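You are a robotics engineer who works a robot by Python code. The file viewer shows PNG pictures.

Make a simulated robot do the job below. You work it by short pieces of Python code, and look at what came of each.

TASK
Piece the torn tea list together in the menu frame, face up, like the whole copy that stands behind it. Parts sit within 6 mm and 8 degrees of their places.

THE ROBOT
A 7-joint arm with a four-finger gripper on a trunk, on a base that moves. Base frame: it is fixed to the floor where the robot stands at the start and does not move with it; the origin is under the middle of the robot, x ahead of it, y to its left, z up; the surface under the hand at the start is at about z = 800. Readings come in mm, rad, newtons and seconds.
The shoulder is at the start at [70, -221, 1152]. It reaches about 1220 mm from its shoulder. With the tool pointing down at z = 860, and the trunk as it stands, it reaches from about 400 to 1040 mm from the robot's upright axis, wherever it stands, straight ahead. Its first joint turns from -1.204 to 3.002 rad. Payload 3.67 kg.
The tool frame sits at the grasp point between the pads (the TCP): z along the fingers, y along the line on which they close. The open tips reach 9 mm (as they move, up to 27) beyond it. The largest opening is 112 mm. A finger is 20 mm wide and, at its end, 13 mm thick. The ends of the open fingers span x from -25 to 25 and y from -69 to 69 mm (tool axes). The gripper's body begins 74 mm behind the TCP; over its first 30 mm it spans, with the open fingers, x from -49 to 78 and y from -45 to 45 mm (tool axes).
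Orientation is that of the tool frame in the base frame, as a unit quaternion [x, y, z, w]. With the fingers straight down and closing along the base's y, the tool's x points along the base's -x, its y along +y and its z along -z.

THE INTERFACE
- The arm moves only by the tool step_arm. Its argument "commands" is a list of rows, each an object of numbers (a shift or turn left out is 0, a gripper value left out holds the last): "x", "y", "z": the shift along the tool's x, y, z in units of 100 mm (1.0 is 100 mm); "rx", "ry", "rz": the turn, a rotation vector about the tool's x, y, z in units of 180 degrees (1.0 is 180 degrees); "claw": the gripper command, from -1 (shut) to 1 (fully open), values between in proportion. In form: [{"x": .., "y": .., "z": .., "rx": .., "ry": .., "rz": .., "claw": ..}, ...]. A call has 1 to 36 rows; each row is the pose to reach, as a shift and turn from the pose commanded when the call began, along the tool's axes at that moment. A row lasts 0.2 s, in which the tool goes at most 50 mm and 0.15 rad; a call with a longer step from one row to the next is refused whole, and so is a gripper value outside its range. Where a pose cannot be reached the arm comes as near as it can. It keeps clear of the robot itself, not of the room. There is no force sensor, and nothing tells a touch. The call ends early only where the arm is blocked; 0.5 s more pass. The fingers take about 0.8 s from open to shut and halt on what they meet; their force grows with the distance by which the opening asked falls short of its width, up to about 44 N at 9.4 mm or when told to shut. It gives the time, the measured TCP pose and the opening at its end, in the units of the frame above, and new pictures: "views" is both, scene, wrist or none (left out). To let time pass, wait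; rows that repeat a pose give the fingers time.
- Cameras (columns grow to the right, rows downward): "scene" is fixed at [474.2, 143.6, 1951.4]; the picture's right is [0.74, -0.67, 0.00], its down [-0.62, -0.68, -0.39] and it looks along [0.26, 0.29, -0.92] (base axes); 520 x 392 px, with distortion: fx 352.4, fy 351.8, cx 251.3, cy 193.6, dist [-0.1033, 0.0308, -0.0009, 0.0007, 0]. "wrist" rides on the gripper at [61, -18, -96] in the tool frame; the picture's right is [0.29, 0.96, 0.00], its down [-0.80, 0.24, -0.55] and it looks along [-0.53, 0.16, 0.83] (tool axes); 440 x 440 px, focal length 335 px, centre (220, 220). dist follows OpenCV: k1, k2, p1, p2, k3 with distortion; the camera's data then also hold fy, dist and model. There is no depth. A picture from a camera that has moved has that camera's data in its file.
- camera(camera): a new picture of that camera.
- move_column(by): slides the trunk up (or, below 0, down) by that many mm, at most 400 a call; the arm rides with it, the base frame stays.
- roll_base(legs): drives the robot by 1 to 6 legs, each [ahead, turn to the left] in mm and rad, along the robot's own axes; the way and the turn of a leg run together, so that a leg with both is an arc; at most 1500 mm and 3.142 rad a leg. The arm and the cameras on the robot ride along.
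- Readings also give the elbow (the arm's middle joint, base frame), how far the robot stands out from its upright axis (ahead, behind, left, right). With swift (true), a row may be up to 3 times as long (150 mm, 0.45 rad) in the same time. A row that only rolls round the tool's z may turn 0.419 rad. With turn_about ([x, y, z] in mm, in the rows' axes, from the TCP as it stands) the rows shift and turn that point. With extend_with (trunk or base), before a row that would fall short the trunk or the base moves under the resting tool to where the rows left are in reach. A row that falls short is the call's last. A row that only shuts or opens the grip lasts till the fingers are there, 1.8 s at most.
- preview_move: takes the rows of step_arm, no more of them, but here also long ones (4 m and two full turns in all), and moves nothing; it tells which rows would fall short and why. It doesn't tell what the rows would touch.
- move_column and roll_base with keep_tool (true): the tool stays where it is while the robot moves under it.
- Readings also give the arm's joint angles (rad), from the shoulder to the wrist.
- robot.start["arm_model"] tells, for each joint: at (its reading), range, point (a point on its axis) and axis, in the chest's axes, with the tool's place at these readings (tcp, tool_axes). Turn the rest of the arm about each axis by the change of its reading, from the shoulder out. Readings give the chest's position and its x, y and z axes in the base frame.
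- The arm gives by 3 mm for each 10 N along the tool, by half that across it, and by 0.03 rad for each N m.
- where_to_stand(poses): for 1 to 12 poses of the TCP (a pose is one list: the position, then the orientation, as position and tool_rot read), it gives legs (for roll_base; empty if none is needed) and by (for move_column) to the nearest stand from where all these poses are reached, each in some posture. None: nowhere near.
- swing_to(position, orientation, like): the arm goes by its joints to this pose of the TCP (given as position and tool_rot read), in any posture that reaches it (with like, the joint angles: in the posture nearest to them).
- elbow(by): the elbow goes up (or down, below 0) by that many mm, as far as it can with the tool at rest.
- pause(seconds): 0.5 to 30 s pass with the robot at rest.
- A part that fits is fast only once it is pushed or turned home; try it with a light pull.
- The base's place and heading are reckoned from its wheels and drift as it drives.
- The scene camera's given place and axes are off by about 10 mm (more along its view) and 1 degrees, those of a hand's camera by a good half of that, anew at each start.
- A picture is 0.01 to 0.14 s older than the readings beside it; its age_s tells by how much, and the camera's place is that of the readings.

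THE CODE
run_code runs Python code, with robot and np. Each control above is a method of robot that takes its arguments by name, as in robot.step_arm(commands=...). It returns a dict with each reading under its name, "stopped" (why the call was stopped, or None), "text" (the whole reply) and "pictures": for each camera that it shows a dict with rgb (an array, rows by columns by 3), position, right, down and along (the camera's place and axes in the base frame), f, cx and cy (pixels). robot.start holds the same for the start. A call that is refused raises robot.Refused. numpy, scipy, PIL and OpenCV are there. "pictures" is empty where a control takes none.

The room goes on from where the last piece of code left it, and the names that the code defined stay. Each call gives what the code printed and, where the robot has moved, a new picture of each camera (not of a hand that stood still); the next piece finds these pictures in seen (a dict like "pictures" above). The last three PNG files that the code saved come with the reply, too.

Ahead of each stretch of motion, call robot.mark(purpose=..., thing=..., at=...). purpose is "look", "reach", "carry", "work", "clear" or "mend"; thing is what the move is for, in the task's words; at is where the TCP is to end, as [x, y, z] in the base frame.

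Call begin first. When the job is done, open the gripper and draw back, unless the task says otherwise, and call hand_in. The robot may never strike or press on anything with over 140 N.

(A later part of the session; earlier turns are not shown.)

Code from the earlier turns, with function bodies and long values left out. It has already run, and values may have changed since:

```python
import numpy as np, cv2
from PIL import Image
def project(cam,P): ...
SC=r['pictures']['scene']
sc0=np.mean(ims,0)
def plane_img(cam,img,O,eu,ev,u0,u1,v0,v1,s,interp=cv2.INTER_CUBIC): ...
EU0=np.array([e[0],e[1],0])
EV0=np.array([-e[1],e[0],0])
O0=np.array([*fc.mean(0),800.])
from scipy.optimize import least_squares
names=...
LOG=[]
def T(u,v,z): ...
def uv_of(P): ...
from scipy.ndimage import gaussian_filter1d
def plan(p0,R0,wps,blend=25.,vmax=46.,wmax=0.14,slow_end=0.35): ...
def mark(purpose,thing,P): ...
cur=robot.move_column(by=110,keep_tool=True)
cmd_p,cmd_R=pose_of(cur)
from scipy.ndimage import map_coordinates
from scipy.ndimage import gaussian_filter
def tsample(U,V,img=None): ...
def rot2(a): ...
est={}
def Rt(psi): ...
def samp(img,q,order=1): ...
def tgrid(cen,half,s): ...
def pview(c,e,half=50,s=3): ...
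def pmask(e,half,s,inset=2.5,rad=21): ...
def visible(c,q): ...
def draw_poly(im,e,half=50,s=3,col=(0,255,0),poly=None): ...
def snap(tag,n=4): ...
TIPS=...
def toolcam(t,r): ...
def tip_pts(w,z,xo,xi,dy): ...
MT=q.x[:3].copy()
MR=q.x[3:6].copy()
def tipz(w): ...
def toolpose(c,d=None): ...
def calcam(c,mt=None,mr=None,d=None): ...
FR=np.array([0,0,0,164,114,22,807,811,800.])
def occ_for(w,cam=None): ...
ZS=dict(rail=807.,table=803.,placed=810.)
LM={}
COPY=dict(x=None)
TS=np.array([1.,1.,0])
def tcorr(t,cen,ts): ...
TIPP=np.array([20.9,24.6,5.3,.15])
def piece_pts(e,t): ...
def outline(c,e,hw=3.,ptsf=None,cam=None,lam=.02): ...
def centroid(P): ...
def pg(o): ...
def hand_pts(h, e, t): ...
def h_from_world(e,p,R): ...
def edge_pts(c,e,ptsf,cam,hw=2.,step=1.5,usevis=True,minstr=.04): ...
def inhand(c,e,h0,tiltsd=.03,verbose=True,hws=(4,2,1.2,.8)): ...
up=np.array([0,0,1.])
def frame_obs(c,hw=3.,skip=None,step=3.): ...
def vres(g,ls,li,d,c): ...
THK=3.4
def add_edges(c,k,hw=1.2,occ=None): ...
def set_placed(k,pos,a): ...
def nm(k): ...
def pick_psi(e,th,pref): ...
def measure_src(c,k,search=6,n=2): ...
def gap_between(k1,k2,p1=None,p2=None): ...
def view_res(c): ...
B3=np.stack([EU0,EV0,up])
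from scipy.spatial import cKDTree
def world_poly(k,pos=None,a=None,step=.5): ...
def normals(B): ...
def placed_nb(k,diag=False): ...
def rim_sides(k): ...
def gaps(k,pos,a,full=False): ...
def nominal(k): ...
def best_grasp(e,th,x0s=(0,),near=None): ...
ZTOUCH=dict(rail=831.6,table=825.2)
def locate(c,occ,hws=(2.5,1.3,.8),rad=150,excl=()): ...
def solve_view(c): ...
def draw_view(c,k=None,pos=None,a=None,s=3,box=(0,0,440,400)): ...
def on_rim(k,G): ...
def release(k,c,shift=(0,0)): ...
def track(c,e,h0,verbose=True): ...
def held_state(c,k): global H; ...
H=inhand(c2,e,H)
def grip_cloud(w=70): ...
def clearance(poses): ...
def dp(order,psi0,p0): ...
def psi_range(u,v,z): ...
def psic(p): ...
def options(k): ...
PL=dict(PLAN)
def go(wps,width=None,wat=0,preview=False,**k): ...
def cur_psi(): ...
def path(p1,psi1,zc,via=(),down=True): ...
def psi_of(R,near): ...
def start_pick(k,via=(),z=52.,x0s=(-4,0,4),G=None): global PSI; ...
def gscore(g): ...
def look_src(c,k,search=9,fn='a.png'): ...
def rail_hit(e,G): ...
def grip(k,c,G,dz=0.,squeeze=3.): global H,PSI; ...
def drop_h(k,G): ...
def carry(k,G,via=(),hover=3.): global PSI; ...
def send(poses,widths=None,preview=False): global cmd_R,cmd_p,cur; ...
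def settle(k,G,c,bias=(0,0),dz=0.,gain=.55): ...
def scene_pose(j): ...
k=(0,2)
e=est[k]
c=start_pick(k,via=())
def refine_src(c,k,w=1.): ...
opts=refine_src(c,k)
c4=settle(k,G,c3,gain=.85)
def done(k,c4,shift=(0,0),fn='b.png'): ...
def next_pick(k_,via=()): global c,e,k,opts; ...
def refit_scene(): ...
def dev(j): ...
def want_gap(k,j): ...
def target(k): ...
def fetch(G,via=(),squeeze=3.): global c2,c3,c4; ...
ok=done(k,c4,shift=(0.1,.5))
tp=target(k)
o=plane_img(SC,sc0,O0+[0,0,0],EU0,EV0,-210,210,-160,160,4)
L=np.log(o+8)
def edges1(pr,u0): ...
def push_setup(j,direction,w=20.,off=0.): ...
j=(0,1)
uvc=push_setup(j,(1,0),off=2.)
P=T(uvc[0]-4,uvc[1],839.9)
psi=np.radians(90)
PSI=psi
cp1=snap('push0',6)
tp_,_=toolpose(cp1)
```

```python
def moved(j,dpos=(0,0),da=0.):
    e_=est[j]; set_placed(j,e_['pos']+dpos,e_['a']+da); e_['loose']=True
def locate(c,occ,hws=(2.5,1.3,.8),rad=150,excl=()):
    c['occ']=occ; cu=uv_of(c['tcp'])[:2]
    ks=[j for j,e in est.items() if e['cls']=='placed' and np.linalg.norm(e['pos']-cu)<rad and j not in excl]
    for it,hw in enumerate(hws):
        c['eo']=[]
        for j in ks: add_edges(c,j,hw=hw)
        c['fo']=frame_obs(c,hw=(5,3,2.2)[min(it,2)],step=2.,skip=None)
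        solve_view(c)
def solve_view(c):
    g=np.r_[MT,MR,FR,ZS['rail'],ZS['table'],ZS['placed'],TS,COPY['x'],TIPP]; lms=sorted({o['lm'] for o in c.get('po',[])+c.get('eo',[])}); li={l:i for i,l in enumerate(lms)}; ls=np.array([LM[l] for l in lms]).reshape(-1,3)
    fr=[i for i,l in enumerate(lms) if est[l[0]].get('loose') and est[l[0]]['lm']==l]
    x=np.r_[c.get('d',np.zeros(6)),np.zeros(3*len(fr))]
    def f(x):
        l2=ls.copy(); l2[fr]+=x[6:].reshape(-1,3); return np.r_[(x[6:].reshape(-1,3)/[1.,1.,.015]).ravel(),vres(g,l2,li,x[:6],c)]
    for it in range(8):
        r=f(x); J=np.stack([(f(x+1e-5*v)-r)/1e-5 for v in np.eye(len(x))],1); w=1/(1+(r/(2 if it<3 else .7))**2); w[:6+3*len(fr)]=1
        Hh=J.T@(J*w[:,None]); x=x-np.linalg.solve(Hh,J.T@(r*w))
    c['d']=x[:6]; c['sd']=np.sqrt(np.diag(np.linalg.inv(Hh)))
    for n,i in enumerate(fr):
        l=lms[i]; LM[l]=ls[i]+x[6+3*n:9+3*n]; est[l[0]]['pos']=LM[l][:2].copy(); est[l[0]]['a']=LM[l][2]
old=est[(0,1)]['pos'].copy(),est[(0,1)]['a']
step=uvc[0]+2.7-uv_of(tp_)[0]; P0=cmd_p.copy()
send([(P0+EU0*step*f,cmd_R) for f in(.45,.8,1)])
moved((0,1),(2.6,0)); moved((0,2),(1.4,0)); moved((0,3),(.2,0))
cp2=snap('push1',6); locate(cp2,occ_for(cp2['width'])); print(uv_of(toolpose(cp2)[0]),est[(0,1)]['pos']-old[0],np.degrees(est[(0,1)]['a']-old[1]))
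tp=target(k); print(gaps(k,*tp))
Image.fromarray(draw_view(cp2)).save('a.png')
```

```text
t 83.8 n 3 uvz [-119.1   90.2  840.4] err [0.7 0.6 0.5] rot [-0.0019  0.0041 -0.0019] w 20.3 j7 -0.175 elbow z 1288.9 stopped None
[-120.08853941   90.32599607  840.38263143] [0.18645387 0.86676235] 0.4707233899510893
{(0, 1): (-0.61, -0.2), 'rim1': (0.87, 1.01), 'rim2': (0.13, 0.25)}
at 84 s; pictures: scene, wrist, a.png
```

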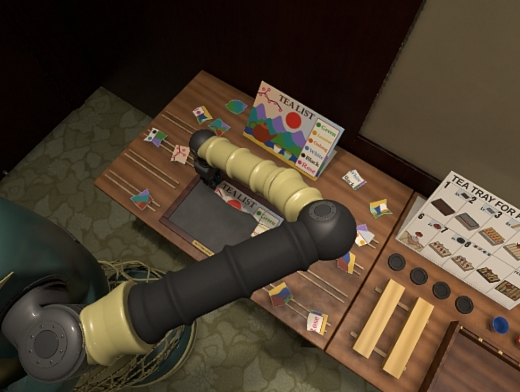

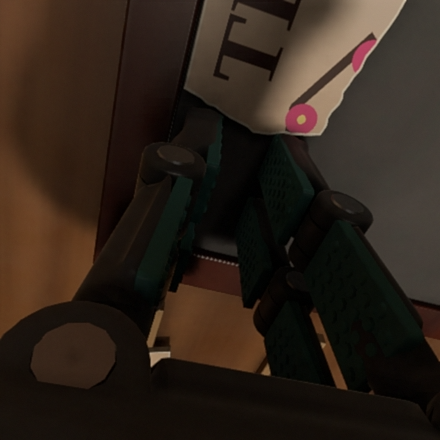

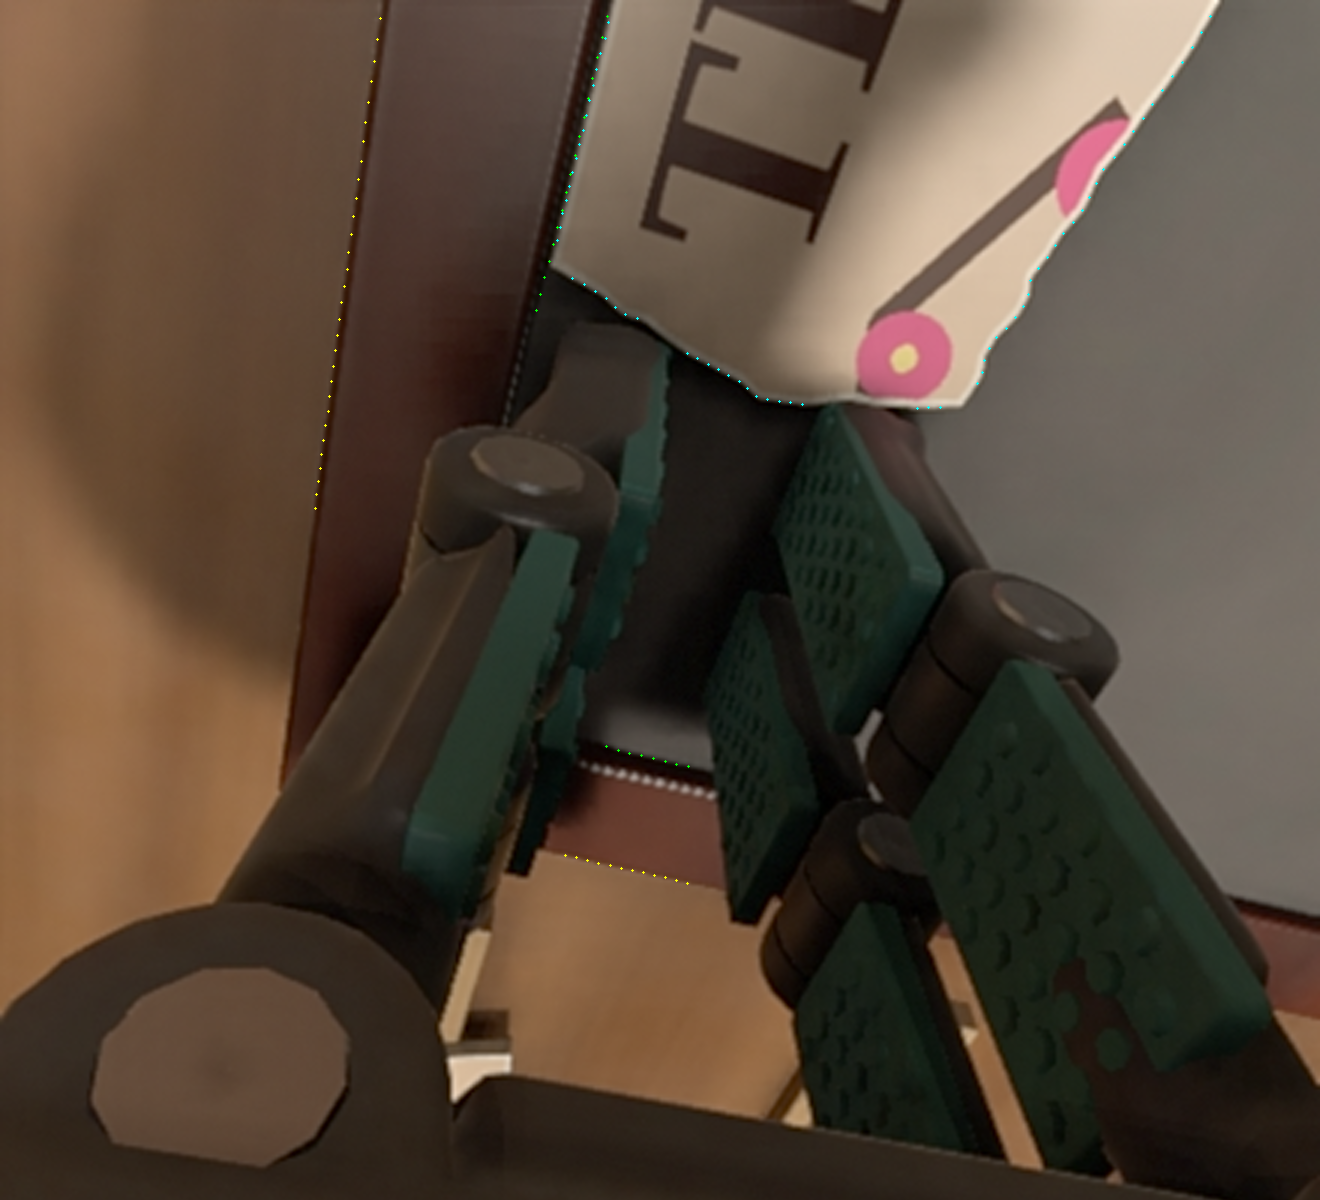

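```python
view_res(cp1); print(); view_res(cp2)
P0=cmd_p.copy(); send([(P0+EU0*2.6*f,cmd_R) for f in(.6,1)])
moved((0,1),(2.4,0))
cp3=snap('push2',6); locate(cp3,occ_for(cp3['width'])); print(uv_of(toolpose(cp3)[0]),est[(0,1)]['pos']-old[0],np.degrees(est[(0,1)]['a']-old[1]))
view_res(cp3); tp=target(k); print(gaps(k,*tp))
Image.fromarray(draw_view(cp3)).save('a.png')
```

```text
fo 1 in True 9 0.52 1.04
  fo 1 out False 30 -0.38 0.12
  fo 2 out False 12 1.14 0.14
  eo (0, 1) 76 -0.02 0.24

  fo 1 in True 17 0.46 0.15
  fo 1 out False 30 -1.3 0.2
  fo 2 in True 8 0.2 0.13
  fo 2 out False 12 -0.25 0.13
  eo (0, 1) 68 -0.01 0.21
t 84.4 n 2 uvz [-117.4   89.2  840.8] err [-0.2 -0.4  0.9] rot [ 0.0009  0.0044 -0.0019] w 20.3 j7 -0.175 elbow z 1286.1 stopped None
[-117.91454464   89.36975524  840.13850111] [1.99066081 0.95435808] 0.56174656902117
  fo 1 in True 20 0.26 0.75
  fo 1 out False 30 -0.66 0.18
  fo 2 in True 8 0.26 0.19
  fo 2 out False 12 -0.41 0.14
  eo (0, 1) 66 -0.01 0.22
{(0, 1): (0.43, 0.92), 'rim1': (0.9, 1.02), 'rim2': (0.85, 0.95)}
at 84 s; pictures: scene, wrist, a.png
```

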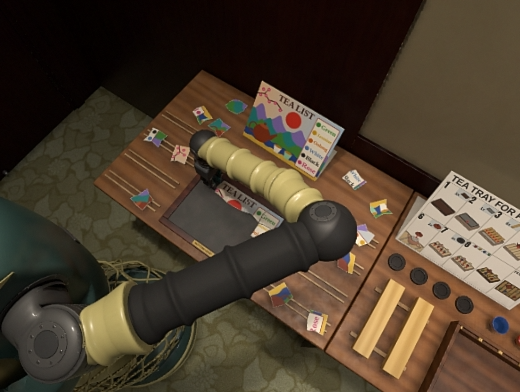

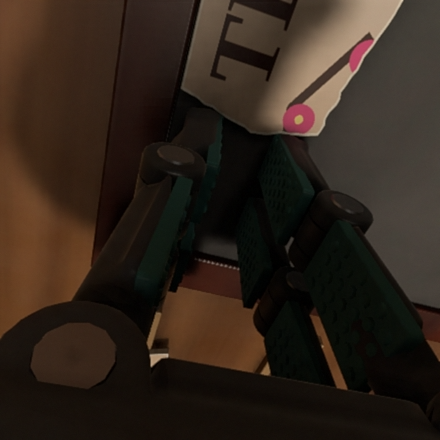

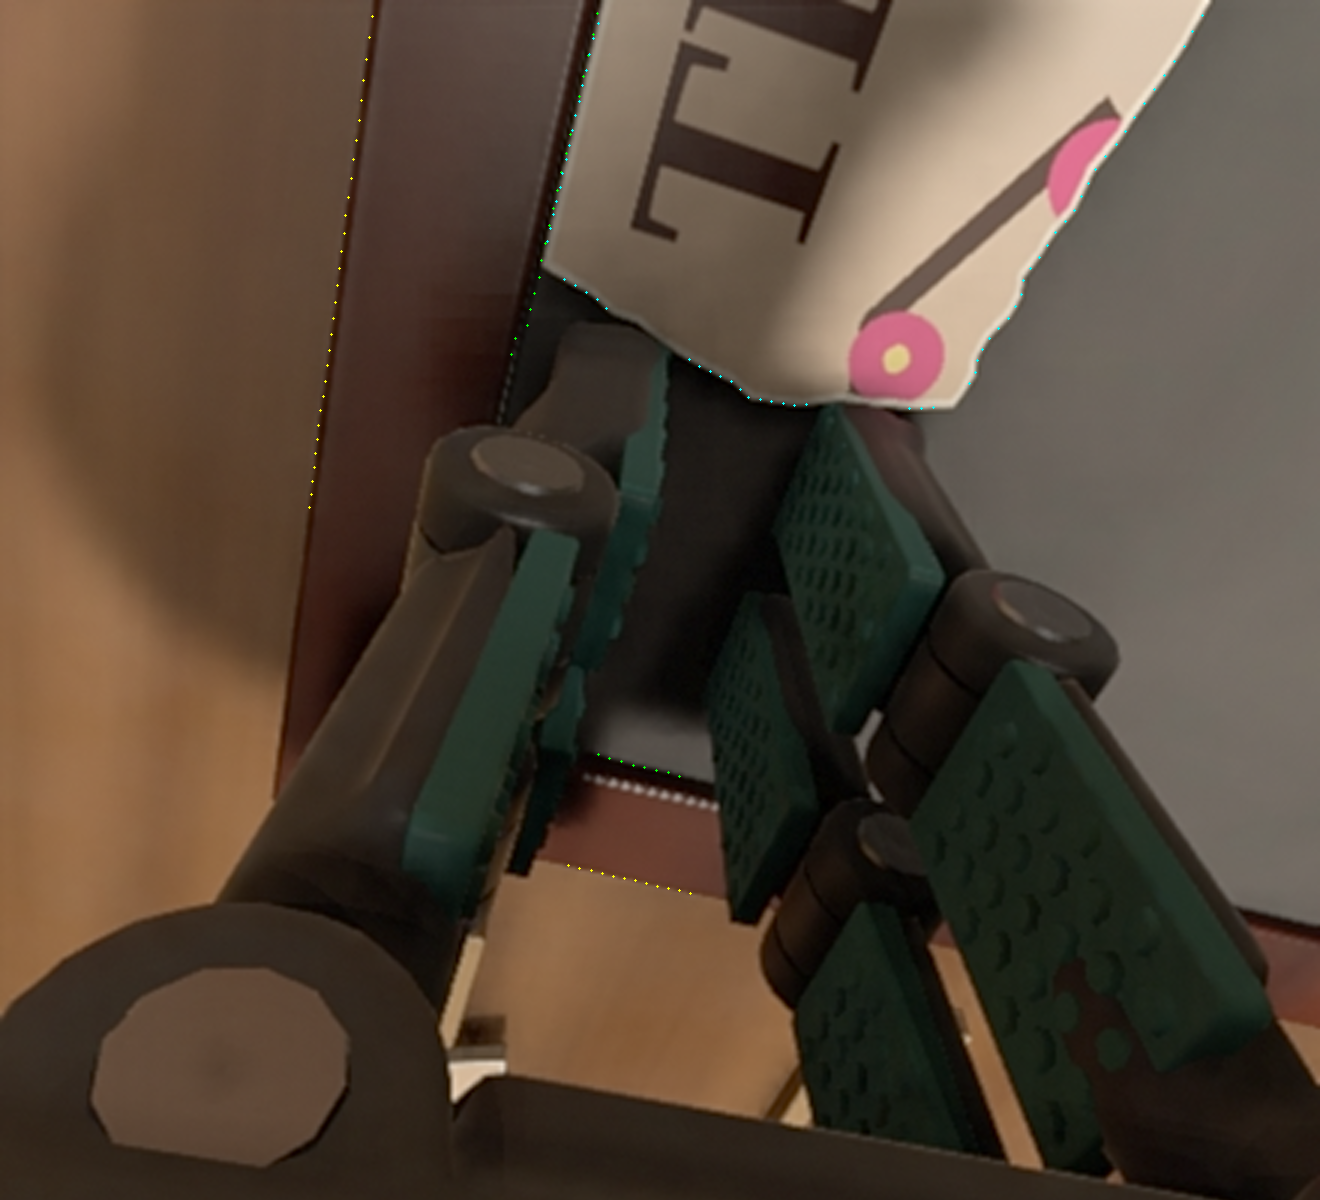

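```python
send([(cmd_p+EU0*.9,cmd_R)]); moved((0,1),(.8,0)); moved((0,2),(.5,0)); moved((0,3),(.3,0))
cp4=snap('push3',6); locate(cp4,occ_for(cp4['width'])); print(est[(0,1)]['pos']-old[0],np.degrees(est[(0,1)]['a']-old[1]),gaps(k,*target(k)))
def grip(k,c,G,dz=0.,squeeze=3.,pre=None,psi=None):
    global H,PSI
    e=est[k]; psi=pick_psi(e,G['th'],PSI if psi is None else psi); P=piece_pts(e,G['g']); R=Rt(psi); tp,tR=toolpose(c)
    pc=P+.5*(c['cmd_p']-tp); pc[2]=ZTOUCH[e['cls']]+tipz(G['W'])-24.7+dz+(0 if rail_hit(e,G) else 1.2); Rc=R
    if pre is None:
        poses=plan(cmd_p,cmd_R,[(pc+up*13,Rc),(pc,Rc)],vmax=22,blend=6); ws=[None]*len(poses); ws[0]=G['W']+11
    else:
        poses=plan(cmd_p,cmd_R,pre+[(pc+up*30,Rc),(pc,Rc)],vmax=40,blend=12,slow_end=.2); ws=[None]*len(poses); ws[3]=G['W']+11
        assert clearance(poses)>10
    send(poses+[(pc,Rc)]*2,ws+[None,G['W']-squeeze]); PSI=psi
    c2=snap(e['name']+'_grip',4); c2['occ']=occ_for(c2['width']); P[2]=e['z']+22.6
    H=inhand(c2,e,h_from_world(e,P,R)); e['cg']=c2; e['cls0']=e['cls']
    c2['ok']=bool(c2['width']>G['W']-squeeze+1 and tipz(c2['width'])+.25-H[2]>.9 and np.abs(H[4:]).max()<.04)
    print('grip ok',c2['ok'],'overlap',round(tipz(c2['width'])+.25-H[2],2),'touch',rail_hit(e,G)); return c2
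G=opts[0]; mark('reach',nm(k),piece_pts(e,G['g'])+up*22.6)
c2=grip(k,c,G,pre=[(cmd_p-3*EU0+up*26,cmd_R)],psi=np.radians(21))
if c2['ok']:
    c3=carry(k,G); c4=settle(k,G,c3,bias=.15*(B3@cmd_R[:,0])[:2],gain=.85); Image.fromarray(draw_view(c4)).save('a.png'); view_res(c4)
```

```text
t 85.1 n 1 uvz [-116.2   90.   842.3] err [0.1 0.4 2.4] rot [ 0.0009  0.0044 -0.0019] w 20.3 j7 -0.178 elbow z 1286.1 stopped None
[3.74850238 1.01817617] 0.040103349534359956 {(0, 1): (1.25, 1.84), 'rim1': (0.97, 1.05), 'rim2': (1.73, 1.79)}
t 88.4 n 15 uvz [-284.8  113.4  833.8] err [ 0.3 -0.2  2.1] rot [-0.0006  0.0019 -0.0007] w 56.1 j7 1.117 elbow z 1256.2 stopped None
in hand [-1.14 -0.11 23.36] yaw -0.03 tilt [-0.21  0.19] n 133 res 0.18 y span -28.15 28.71 tip 25.13
grip ok True overlap 1.77 touch True
t 91.3 n 12 uvz [-124.6   88.6  846.2] err [ 1.8 -0.   0.4] rot [-0.0031  0.0025 -0.0014] w 56.1 j7 -0.168 elbow z 1291.0 stopped None
held: change [ 0.19  0.03 -0.18] [ 0.19  0.01 -0.04] n 130 res 0.23
d [-0.1  1.1  0.2] sd [0.14 0.33 0.25] off target [0.88 0.01] -0.28 height 8.59 {(0, 1): (0.39, 0.94), 'rim1': (0.88, 1.04), 'rim2': (2.61, 2.75)}
step [-0.59 -0.05 -3.55] 0.27
t 91.9 n 1 uvz [-126.7   88.8  842.3] err [0.3 0.3 0.1] rot [ 0.0044 -0.0009  0.0024] w 56.1 j7 -0.168 elbow z 1291.8 stopped None
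held: change [ 0.01 -0.01 -0.02] [-0.    0.01 -0.03] n 131 res 0.23
d [-0.6  1.   0.9] sd [0.15 0.33 0.25] off target [-1.4  -0.08] 0.18 height 5.41 {(0, 1): (2.72, 3.34), 'rim1': (0.99, 1.13), 'rim2': (0.36, 0.47)}
track err [0.72 0.1  0.65] -> [-0.81 -0.06  0.99] [-0.0019  0.0018]
  fo 1 in True 9 -0.32 0.81
  fo 1 out False 17 0.57 0.09
  fo 2 out False 36 0.23 0.45
  eo (0, 1) 65 0.0 0.23
at 92 s; pictures: scene, wrist, a.png
```

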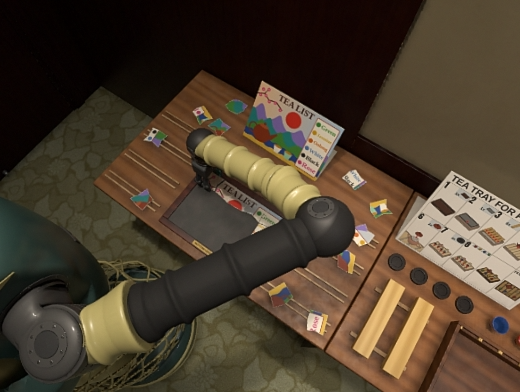

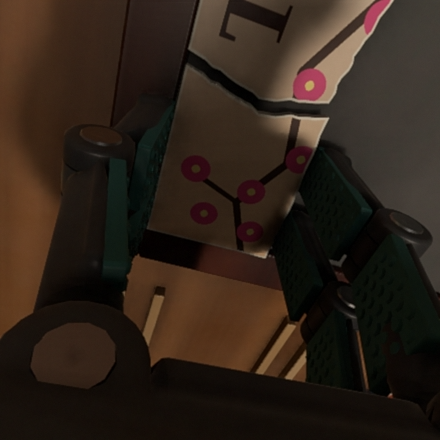

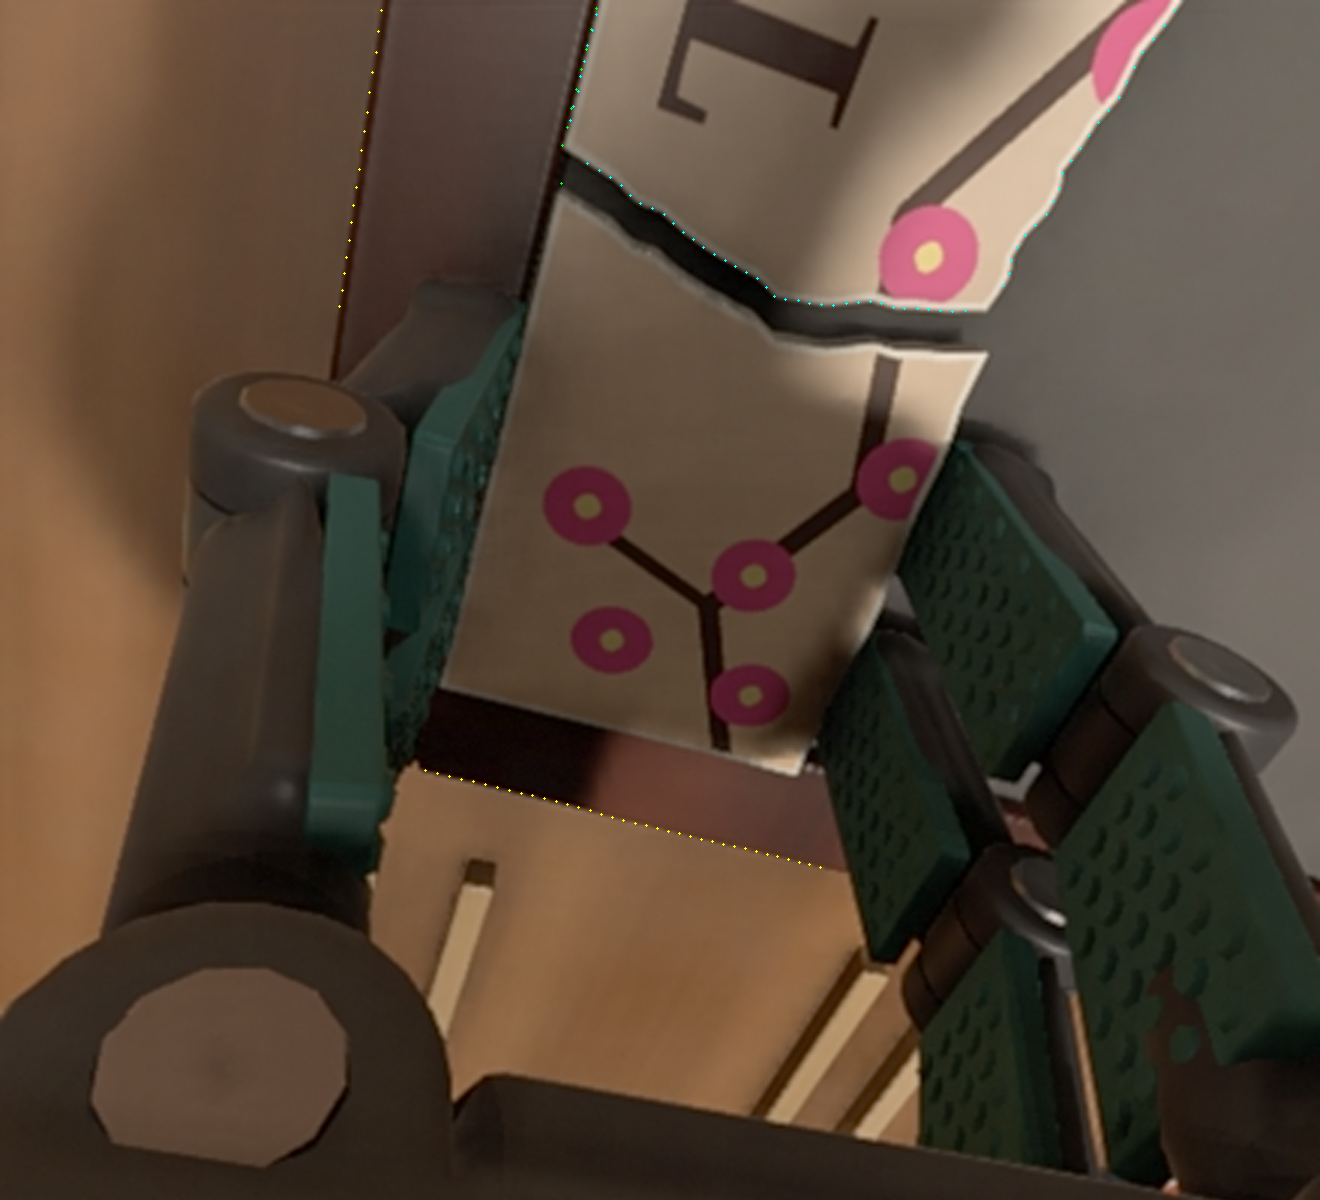

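```python
ok=done(k,c4,shift=(1.0,0))
print(cur['joint angles'],cur['elbow'])
if ok: next_pick((1,3))
```

```text
t 92.8 n 3 uvz [-125.5   88.1  842.6] err [ 0.5 -0.4  0.4] rot [ 0.0044 -0.0009  0.0024] w 65.7 j7 -0.168 elbow z 1287.1 stopped None
in hand [-1.36 -0.22 27.82] yaw 0.14 tilt [-0.33  0.15] n 152 res 0.17 y span -28.28 28.54 tip 23.65
in-hand shift [-0.41 -0.13  4.65] -0.02 | off target [-0.45 -0.87] 0.26 height 0.27
placed (0, 0) vs nominal [ 0.26 -2.18] 0.46 {(0, 1): (1.67, 2.39), 'rim1': (1.73, 1.9), 'rim2': (0.95, 1.09)} frame [  0.44   5.25  -0.   160.2  112.25] TS [0.9927 0.9925 0.0005]
flat True z 0.07
[1.709, 0.564, 1.018, 2.025, -1.682, -1.086, -0.168] [733.7, 208.0, 1287.1]
t 99.5 n 28 uvz [405.2 216.8 864.1] err [ 1.3 -1.2  1.2] rot [-0.0002 -0.0028 -0.    ] w 96.8 j7 2.175 elbow z 1273.2 stopped None
(1, 3) [401.5 217.9] -111.4 ncc 0.91 vis 1.0 scale 0.0065
  template gap to (0, 3) [0.11 0.23 0.46]
  template gap to (1, 4) [0.6  0.79 1.  ]
  extent [24.53 -5.43] [99.98 63.27]
th -2.5 x0 -6 W 72.3 depth 2.00 [64.4 34.8] [1.6 0.  0.  0. ] [ -9.  22. -18.  24.]
th -4.0 x0 -2 W 73.5 depth 1.34 [64.2 30.9] [2.4 0.  0.  0. ] [ -6.  21. -21.  24.]
th -3.5 x0 -4 W 73.1 depth 1.37 [64.3 32.9] [2.1 0.  0.  0.1] [-11.  23. -19.  25.]
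th -4.5 x0 0 W 74.1 depth 0.58 [63.9 28.9] [2.4 0.  0.3 0. ] [ -6.  19. -23.  25.]
refined: d [-0.  -0.  -0.4] scale left 0.0046 {'rail': 811.0, 'table': 804.3, 'placed': 814.7} extent [24.72 -5.4 ] [99.94 63.03] BA s 3.2
  template gap to (0, 3) [0.3  0.44 0.62]
  template gap to (1, 4) [0.68 0.84 1.  ]
th -2.0 x0 -6 W 72.3 depth 2.16 [64.2 34.8] [1.4 0.  0.3 0. ] [ -8.  22. -18.  24.]
th -3.0 x0 -4 W 72.9 depth 1.84 [64.2 32.8] [1.9 0.  0.2 0. ] [-11.  19. -20.  24.]
th -3.5 x0 -2 W 73.4 depth 1.39 [64.  30.8] [2.2 0.  0.3 0. ] [ -6.  23. -21.  24.]
at 100 s; pictures: scene, wrist, b.png, a.png
```

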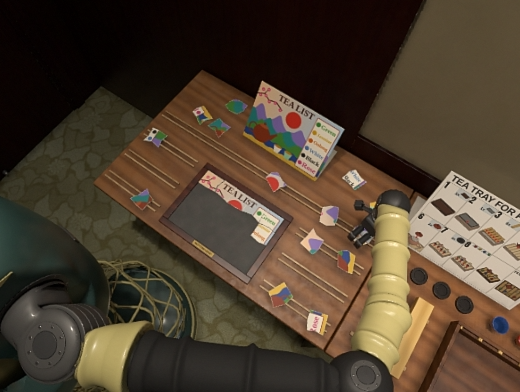

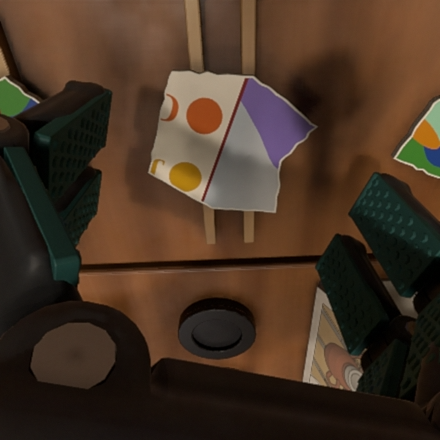

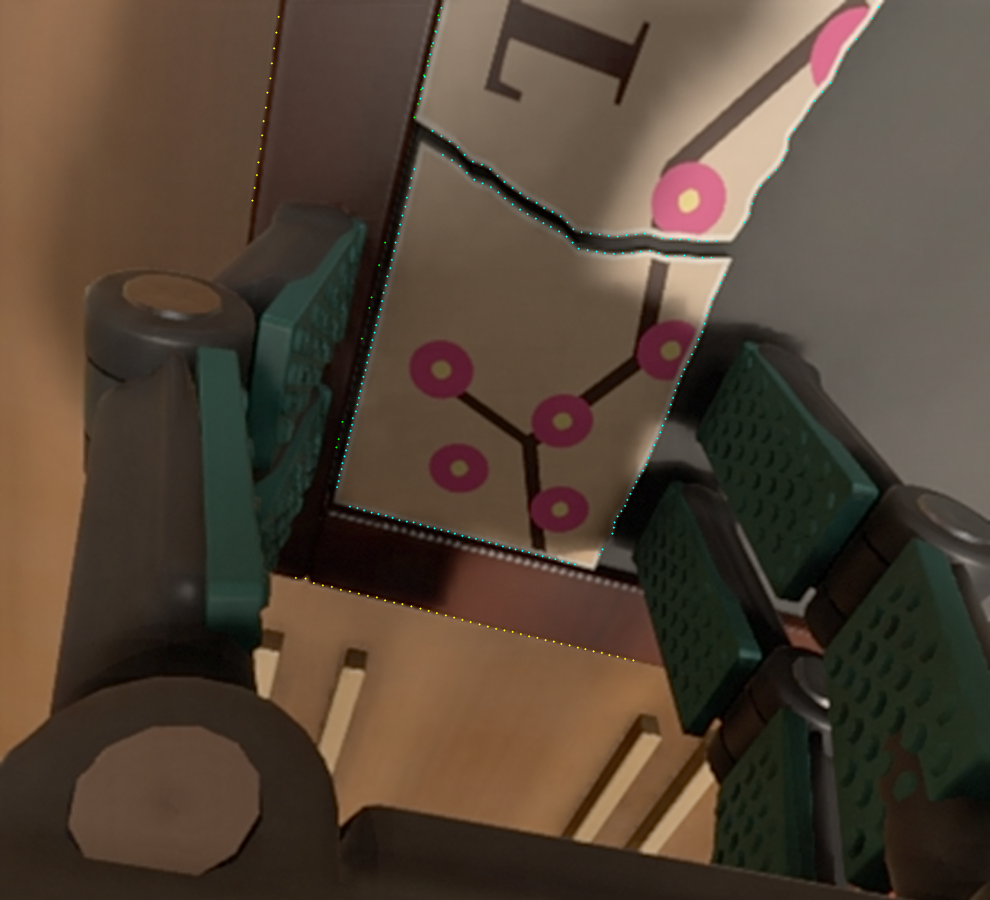

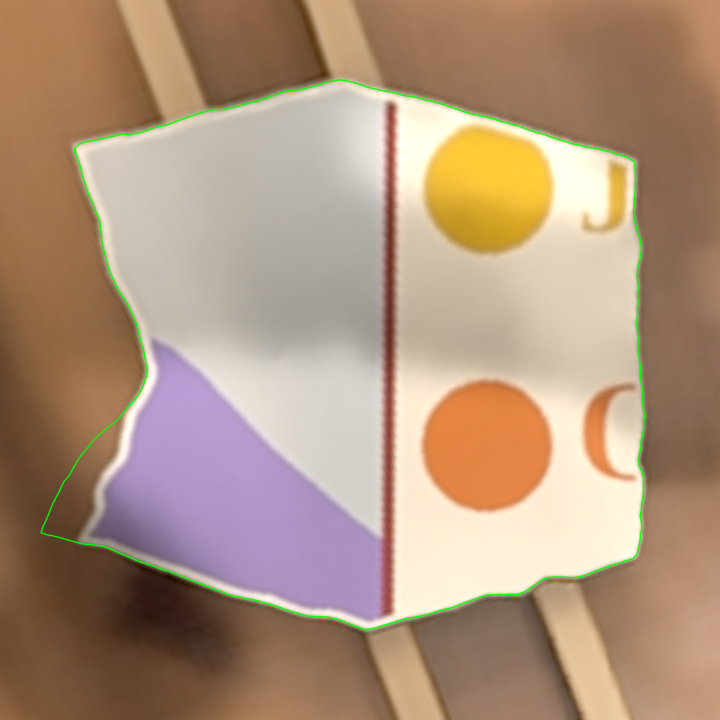

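```python
def tile_pts(e,pts): pts=np.array(pts,float); return e['cen']+np.c_[(pts[:,0]-360)/8,(360-pts[:,1])/8]
def set_outline(c,k,pts,hw=2.):
    e=est[k]; e['poly']=tile_pts(e,pts); e['poly'],_=outline(c,e,hw=hw); e['poly'],_=outline(c,e,hw=1.)
def show_src(c,k,fn='a.png'):
    e=est[k]; Image.fromarray(draw_poly(np.clip(pview(c,e,45,8)/np.percentile(pview(c,e,25,2),97),0,1)**.7*255,e,45,8)).save(fn)
set_outline(c,k,[(75,148),(342,80),(634,158),(642,420),(638,555),(370,630),(80,540),(100,490),(148,375),(105,260)])
def gres(x):
    cam=toolcam(x[:3],x[3:6]); tp=x[27:31]
    return np.r_[(project(cam,tip_pts(77.8,*tp))-TIPS[77.8]).ravel()/.6,(project(cam,tip_pts(112.1,9,*tp[1:]))-TIPS[112.1]).ravel()/.6,
        (x[13]-x[12]-4.2)/.4,(x[13]-x[14]-14.)/.4,(x[16]-x[14]-THK)/.4,(x[17]-x[12]-THK)/.4,(x[6:11]-[0,3,0,162,113.3])/[10,10,.05,4,4],(x[18:21]-[1,1,0])/[.02,.02,.003],(x[18]-x[19])/.004,(x[9]-x[10]-47.4)/.4]
opts=refine_src(c,k); show_src(c,k)
for g in opts[:3]: pg(g)
def nominal(k):
    cen=est[k]['cen']; d=tcorr(cen,np.array([0,.28]),TS)+np.array([(k[1]-2)*.15,(1.5-k[0])*.15])
    return FR[:2]+rot2(FR[2])@d,FR[2]
def want_gap(k,j): return .95
print(FR,TS); print([(j,dev(j).round(2)) for j in est if est[j]['cls']=='placed'])
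print(gaps(k,*target(k)))
```

```text
refined: d [ 0.  -0.  -0.8] scale left 0.0056 {'rail': 811.1, 'table': 804.3, 'placed': 814.7} extent [28.98 -5.43] [99.91 62.8 ] BA s 5.1
  template gap to (0, 3) [0.52 0.7  0.81]
  template gap to (1, 4) [0.76 0.92 1.  ]
th 1.0 x0 0 W 69.9 depth 2.26 [64.5 28.8] [0.2 0.  0.3 0. ] [-13.   9. -25.  23.]
th 1.0 x0 -2 W 69.9 depth 2.26 [64.5 30.8] [0.2 0.  0.1 0. ] [-11.  11. -23.  25.]
th 2.0 x0 -4 W 69.4 depth 2.32 [64.6 32.8] [0.  0.1 0.1 0. ] [ -8.  13. -22.  25.]
[  0.43886358   4.69723981  -0.0019806  160.18854023 112.79918878  21.6846288  811.20260153 814.84756457 801.23804933] [0.99262043 0.99240609 0.00040817]
[((0, 0), array([-0.04, -1.11])), ((0, 1), array([2.15, 0.55])), ((0, 2), array([-0.46, -0.45])), ((0, 3), array([-1.21,  0.16])), ((0, 4), array([-1.26, -0.65])), ((1, 4), array([-0.48, -0.82]))]
{(0, 2): (1.16, 2.74), (0, 3): (0.49, 1.01), (0, 4): (0.62, 2.49), (1, 4): (0.78, 1.08)}
at 100 s; pictures: a.png
```

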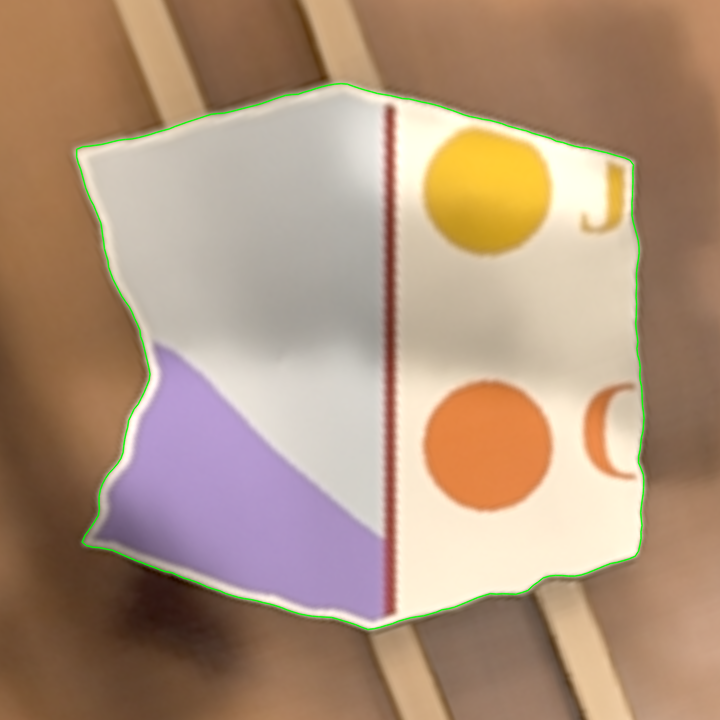

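```python
def guess_chain(chain,d):
    d=np.array(d,float)
    for a_,b_ in zip(chain[:-1],chain[1:]):
        g=gaps(b_,est[b_]['pos'],est[b_]['a'])[a_][0]
        if g<0: moved(b_,-g*d)
        else: est[b_]['loose']=True
        print(b_,'gap was',g,'dev',dev(b_).round(2))
moved((0,4)); guess_chain([(0,1),(0,2),(0,3),(0,4)],(1,0)); est[(0,1)]['loose']=False
def all_gaps(ks=None):
    for j in (ks or [j for j in est if est[j]['cls']=='placed']):
        g=gaps(j,est[j]['pos'],est[j]['a']); print(j,'dev',dev(j).round(1),round(np.degrees(est[j]['a']-FR[2]),1),{a:b for a,b in g.items() if isinstance(a,str) or a in((j[0]-1,j[1]),(j[0],j[1]+1))},'loose' if est[j].get('loose') else '')
G=opts[0]; c2=grip(k,c,G)
if c2['ok']:
    c3=carry(k,G); all_gaps(); view_res(c3); Image.fromarray(draw_view(c3)).save('a.png')
```

```text
(0, 2) gap was -1.85 dev [ 1.39 -0.45]
(0, 3) gap was -2.24 dev [1.03 0.16]
(0, 4) gap was -1.48 dev [ 0.22 -0.65]
t 101.1 n 6 uvz [401.7 217.2 831.4] err [ 0.4 -1.   0.7] rot [ 0.0058  0.0024 -0.0011] w 69.7 j7 2.18 elbow z 1263.8 stopped None
in hand [ 0.88  0.14 21.02] yaw -89.09 tilt [ 0.59 -0.37] n 152 res 0.02 y span -34.98 34.92 tip 22.9
grip ok True overlap 1.89 touch False
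t 105.8 n 18 uvz [ 63.8  32.3 844.2] err [-0.5 -1.   1.3] rot [ 0.0062 -0.0013  0.0017] w 69.7 j7 1.157 elbow z 1282.5 stopped None
held: change [0.02 0.1  0.01] [0.06 0.   0.01] n 108 res 0.09
d [-0.1 -0.6 -0.1] sd [0.15 0.22 0.31] off target [ 0.01 -1.02] 0.25 height 8.32 {(0, 2): (1.3, 2.48), (0, 3): (1.42, 2.03), (0, 4): (1.44, 2.77), (1, 4): (0.86, 1.04)}
(0, 0) dev [-0.  -1.1] 0.5 {(0, 1): (1.67, 2.39), 'rim1': (1.73, 1.9), 'rim2': (0.94, 1.08)} 
(0, 1) dev [2.2 0.5] 0.2 {(0, 2): (-0.24, 0.17), 'rim1': (0.12, 0.21)} 
(0, 2) dev [1.2 0.2] 0.0 {(0, 3): (-1.55, -1.02), 'rim1': (0.84, 0.97)} loose
(0, 3) dev [-0.7  0.1] -0.6 {(0, 4): (0.45, 0.73), 'rim1': (0.51, 0.8)} loose
(0, 4) dev [-0.9 -0.9] -0.4 {'rim0': (1.59, 1.75), 'rim1': (1.71, 1.84)} loose
(1, 4) dev [-0.5 -0.8] -0.3 {(0, 4): (0.63, 0.92), 'rim0': (0.97, 1.05)} 
  fo 1 out False 54 0.16 0.11
  eo (0, 2) 39 -0.02 0.26
  eo (0, 3) 85 0.0 0.26
  eo (0, 4) 33 -0.01 0.17
  eo (1, 4) 35 -0.01 0.18
at 106 s; pictures: scene, wrist, a.png
```

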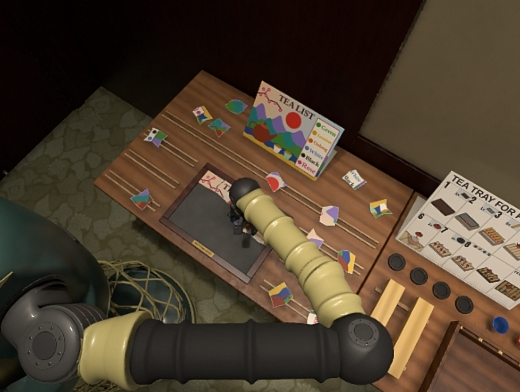

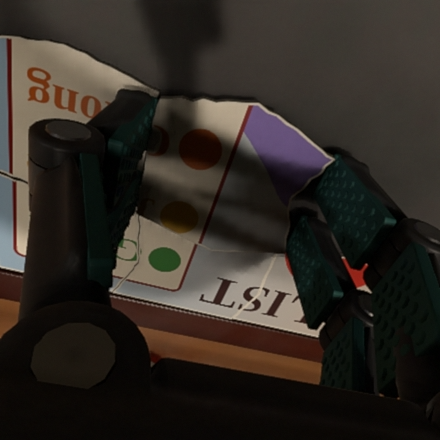

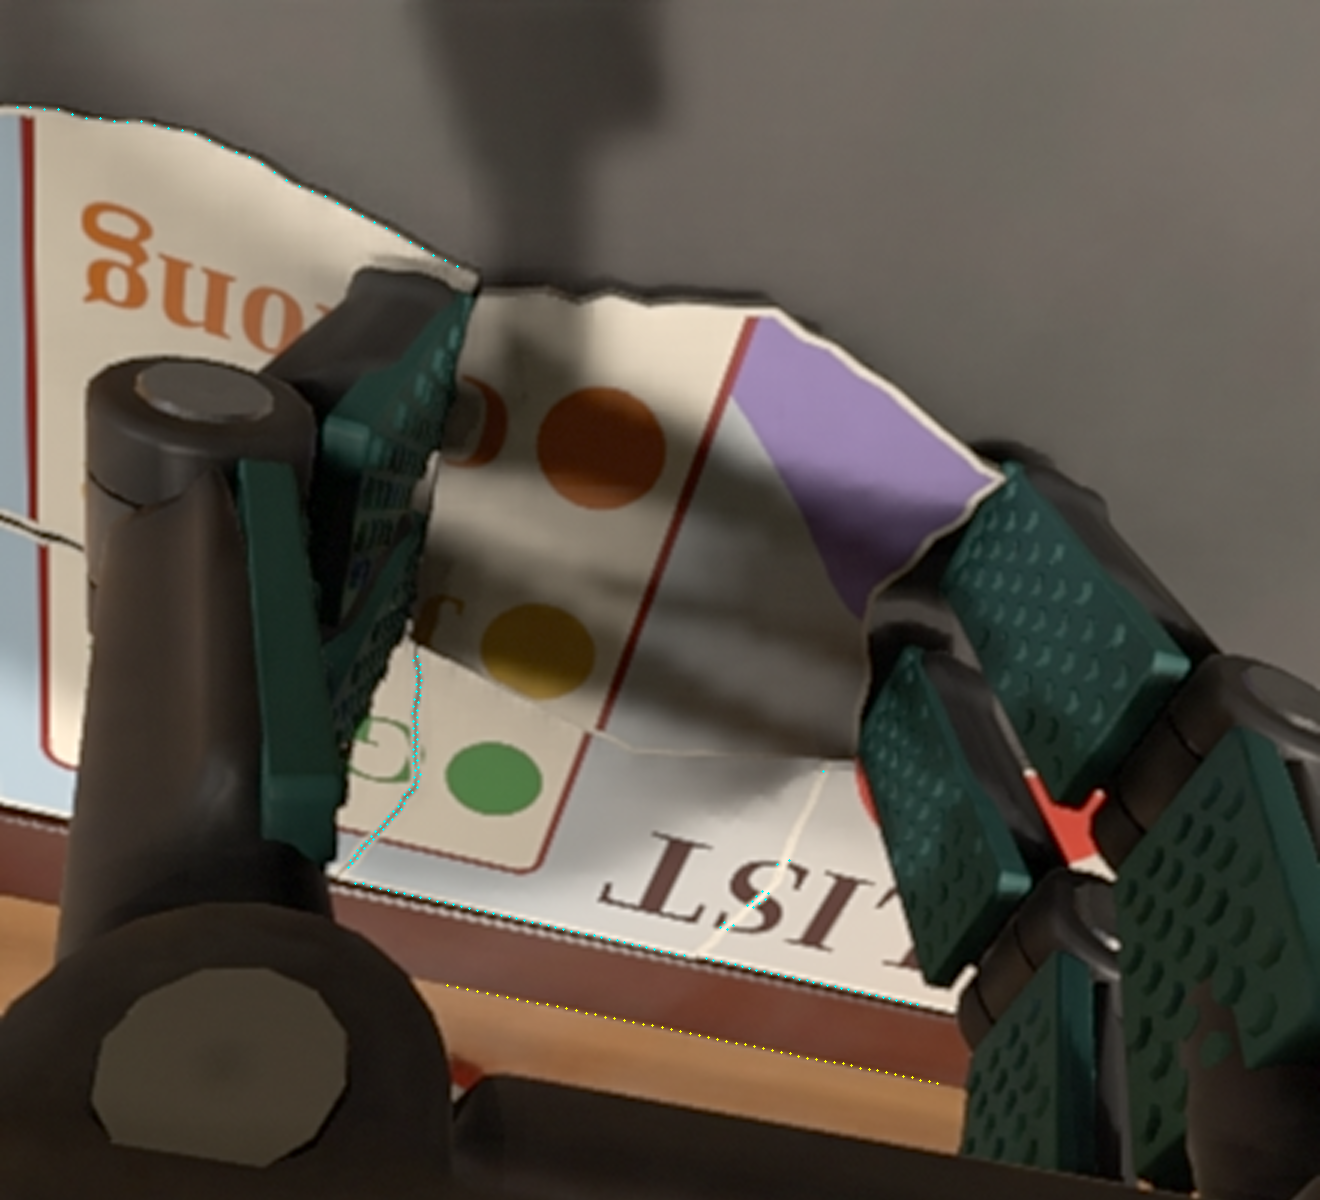

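```python
def make_ref(k,c):
    e=est[k]; src=dict(e); l=LM[(k,0)]; src.update(pos=l[:2],a=l[2],z=ZS['table' if names[k][2]>270 else 'rail'])
    cc=dict(c); cc['occ']=occ_for(c['width']); h=inhand(cc,e,h_from_world(src,*toolpose(c)),tiltsd=.002,verbose=False,hws=(1.5,1,.8))
    s=4; half=48; G_=tgrid(e['cen'],half,s); tc=toolcam(MT,MR)
    L=np.log(np.clip(samp(c['img'],project(tc,hand_pts(h,e,G_)),order=3),0,None)+8); L=gaussian_filter(L,(.35*s,.35*s,0))
    Tm=gaussian_filter(np.log(tsample(G_[...,0],G_[...,1])+8),(.4*s,.4*s,0))
    def st(L):
        gy,gx=np.gradient(L,axis=(0,1)); gy=-gy*s; gx=gx*s; a=(gx*gx).sum(-1); b=(gx*gy).sum(-1); d=(gy*gy).sum(-1)
        return np.sqrt((a+d)/2+np.sqrt(((a-d)/2)**2+b*b)),.5*np.arctan2(2*b,a-d)
    mag,th=st(L); mt,tht=st(Tm); m=pmask(e,half,s,2.6)&(mag>.12)&(mt>.06)&(np.abs(np.cos(th-tht))>.9)
    ii=np.argwhere(m); ii=ii[np.argsort(-mag[m])]; pts=[]; ns=[]; prof=[]; sp=np.arange(-1.2,1.21,.1)
    for r_,c_ in ii:
        t=G_[r_,c_]
        if pts and np.min(np.linalg.norm(np.array(pts)-t,axis=1))<2.: continue
        n=np.array([np.cos(th[r_,c_]),np.sin(th[r_,c_])])
        if mag[r_,c_]<map_coordinates(mag,[[r_-1.5*n[1],r_+1.5*n[1]],[c_+1.5*n[0],c_-1.5*n[0]]],order=1).max(): continue
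        p=samp(L,np.c_[c_+sp*s*n[0],r_-sp*s*n[1]]); g=np.gradient(p,axis=0); pts.append(t); ns.append(n); prof.append(g/np.linalg.norm(g))
        if len(pts)>=130: break
    e['ref']=(np.array(pts),np.array(ns),np.array(prof)); return len(pts)
def tex_pts(c,e,ptsf,cam,hw):
    t,N,prof=e['ref']; s=np.arange(-hw-1.2,hw+1.21,.1)
    q=project(cam,ptsf(t[:,None]+s[None,:,None]*N[:,None])); ok=visible(c,q[:,len(s)//2-12])&visible(c,q[:,len(s)//2+12])
    if not ok.any(): return np.zeros((0,2)),np.zeros((0,2)),np.zeros((0,2))
    t,N,prof,q=t[ok],N[ok],prof[ok],q[ok]
    if 'L' not in c: c['L']=np.log(np.clip(cv2.GaussianBlur(c['img'],(0,0),.55),0,None)+8)
    g=np.gradient(samp(c['L'],q),axis=1); Wn=np.lib.stride_tricks.sliding_window_view(g,25,axis=1)   # n,off,3,25
    dot=np.einsum('nocs,nsc->no',Wn,prof); ncc=dot/(np.linalg.norm(Wn,axis=(2,3))+1e-9); j=(dot*np.clip(ncc,0,1)**2).argmax(1); ar=np.arange(len(t))
    ok=(j>0)&(j<dot.shape[1]-1)&(ncc[ar,j]>.8)&(dot[ar,j]>.02)
    tq=project(cam,ptsf(t+.5*np.c_[-N[:,1],N[:,0]]))-project(cam,ptsf(t)); tq/=np.linalg.norm(tq,axis=1)[:,None]
    return t[ok],q[ar,j+12][ok],np.c_[tq[:,1],-tq[:,0]][ok]
def add_edges(c,k,hw=1.2,occ=None):
    e=est[k]; cc=c if occ is None else dict(c,occ=occ); cam=calcam(c); pf=lambda t:piece_pts(e,t)
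    t,q,n=edge_pts(cc,e,pf,cam,hw=hw)
    if len(t):   # drop edge points where a neighbour nearly touches
        wpt=tcorr(t,e['cen'],TS)@rot2(e['a']).T+e['pos']; keep=np.ones(len(t),bool)
        if e['cls']=='placed':
            for j in placed_nb(k): keep&=cKDTree(world_poly(j)).query(wpt)[0]>.9
        t,q,n=t[keep],q[keep],n[keep]
    c['eo']=[o for o in c.get('eo',[]) if o['lm']!=e['lm']]; tot=0
    sets=[(t,q,n)]+([tex_pts(cc,e,pf,cam,hw)] if 'ref' in e and len(e['ref'][0]) else [])
    for t,q,n in sets:
        if len(t)>=8: c['eo'].append(dict(k=k,lm=e['lm'],cls=e['cls'],t=t,q=q,n=n,sd=.25*np.sqrt(max(len(t),16)/8.))); tot+=len(t)
    return tot
PICKV={(0,4):LOG[3]}
for cc in LOG:
    for j,e_ in est.items():
        if cc['tag']==e_['name']+'_pick': PICKV[j]=cc
print({j:make_ref(j,cc) for j,cc in PICKV.items()})
def track(c,e,h0,verbose=True):
    tc=toolcam(MT,MR); h=h0.copy(); cc=dict(c); cc['occ']=cv2.dilate(occ_for(c['width']),np.ones((9,9),np.uint8))
    for hw in(1.5,.8):
        pf=lambda t:hand_pts(h,e,t); a=edge_pts(cc,e,pf,tc,hw=hw); b=tex_pts(cc,e,pf,tc,hw); t,q,n=[np.concatenate(x) for x in zip(a,b)]
        s=least_squares(lambda x:np.r_[np.sum((project(tc,hand_pts(x,e,t))-q)*n,1)/.4,(x-h0)/[.2,.2,.04,.004,.0007,.0007]],h,loss='cauchy',f_scale=1.5); h=s.x
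    if verbose: print('held: change',(h-h0)[:3].round(2),np.degrees(h-h0)[3:].round(2),'n',len(a[0]),len(b[0]),'res',round(np.median(abs(s.fun[:-6]))*.4,2))
    return h
held_state(c3,k); held_state(c3,k); all_gaps(); view_res(c3); Image.fromarray(draw_view(c3)).save('a.png')
```

```text
{(0, 4): 130, (1, 4): 130, (0, 3): 94, (0, 2): 130, (0, 1): 130, (0, 0): 130, (1, 3): 97}
held: change [-0.02  0.02  0.01] [-0.07  0.    0.01] n 107 84 res 0.2
d [-0.1 -0.6  0.1] sd [0.12 0.13 0.23] off target [-0.1  -1.05] 0.31 height 8.57 {(0, 2): (1.73, 2.9), (0, 3): (1.52, 2.08), (0, 4): (1.51, 2.82), (1, 4): (0.96, 1.14)}
held: change [ 0. -0.  0.] [-0.01  0.    0.01] n 107 84 res 0.2
d [-0.1 -0.6  0.2] sd [0.12 0.14 0.23] off target [-0.11 -1.06] 0.31 height 8.58 {(0, 2): (1.73, 2.89), (0, 3): (1.53, 2.09), (0, 4): (1.51, 2.83), (1, 4): (0.97, 1.15)}
(0, 0) dev [-0.  -1.1] 0.5 {(0, 1): (1.67, 2.39), 'rim1': (1.73, 1.9), 'rim2': (0.94, 1.08)} 
(0, 1) dev [2.2 0.5] 0.2 {(0, 2): (-0.93, -0.68), 'rim1': (0.12, 0.21)} 
(0, 2) dev [0.5 0.2] -0.1 {(0, 3): (-0.69, -0.33), 'rim1': (0.76, 0.93)} loose
(0, 3) dev [-0.6  0.1] -0.5 {(0, 4): (0.42, 0.72), 'rim1': (0.6, 0.82)} loose
(0, 4) dev [-0.9 -0.9] -0.4 {'rim0': (1.59, 1.75), 'rim1': (1.71, 1.84)} loose
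(1, 4) dev [-0.5 -0.8] -0.3 {(0, 4): (0.63, 0.92), 'rim0': (0.97, 1.05)} 
  fo 1 out False 54 0.13 0.11
  eo (0, 2) 31 0.02 0.09
  eo (0, 2) 37 0.17 0.48
  eo (0, 3) 46 0.12 0.11
  eo (0, 3) 90 0.0 0.27
  eo (1, 4) 35 -0.01 0.16
  eo (1, 4) 41 -0.0 0.17
at 106 s; pictures: a.png
```

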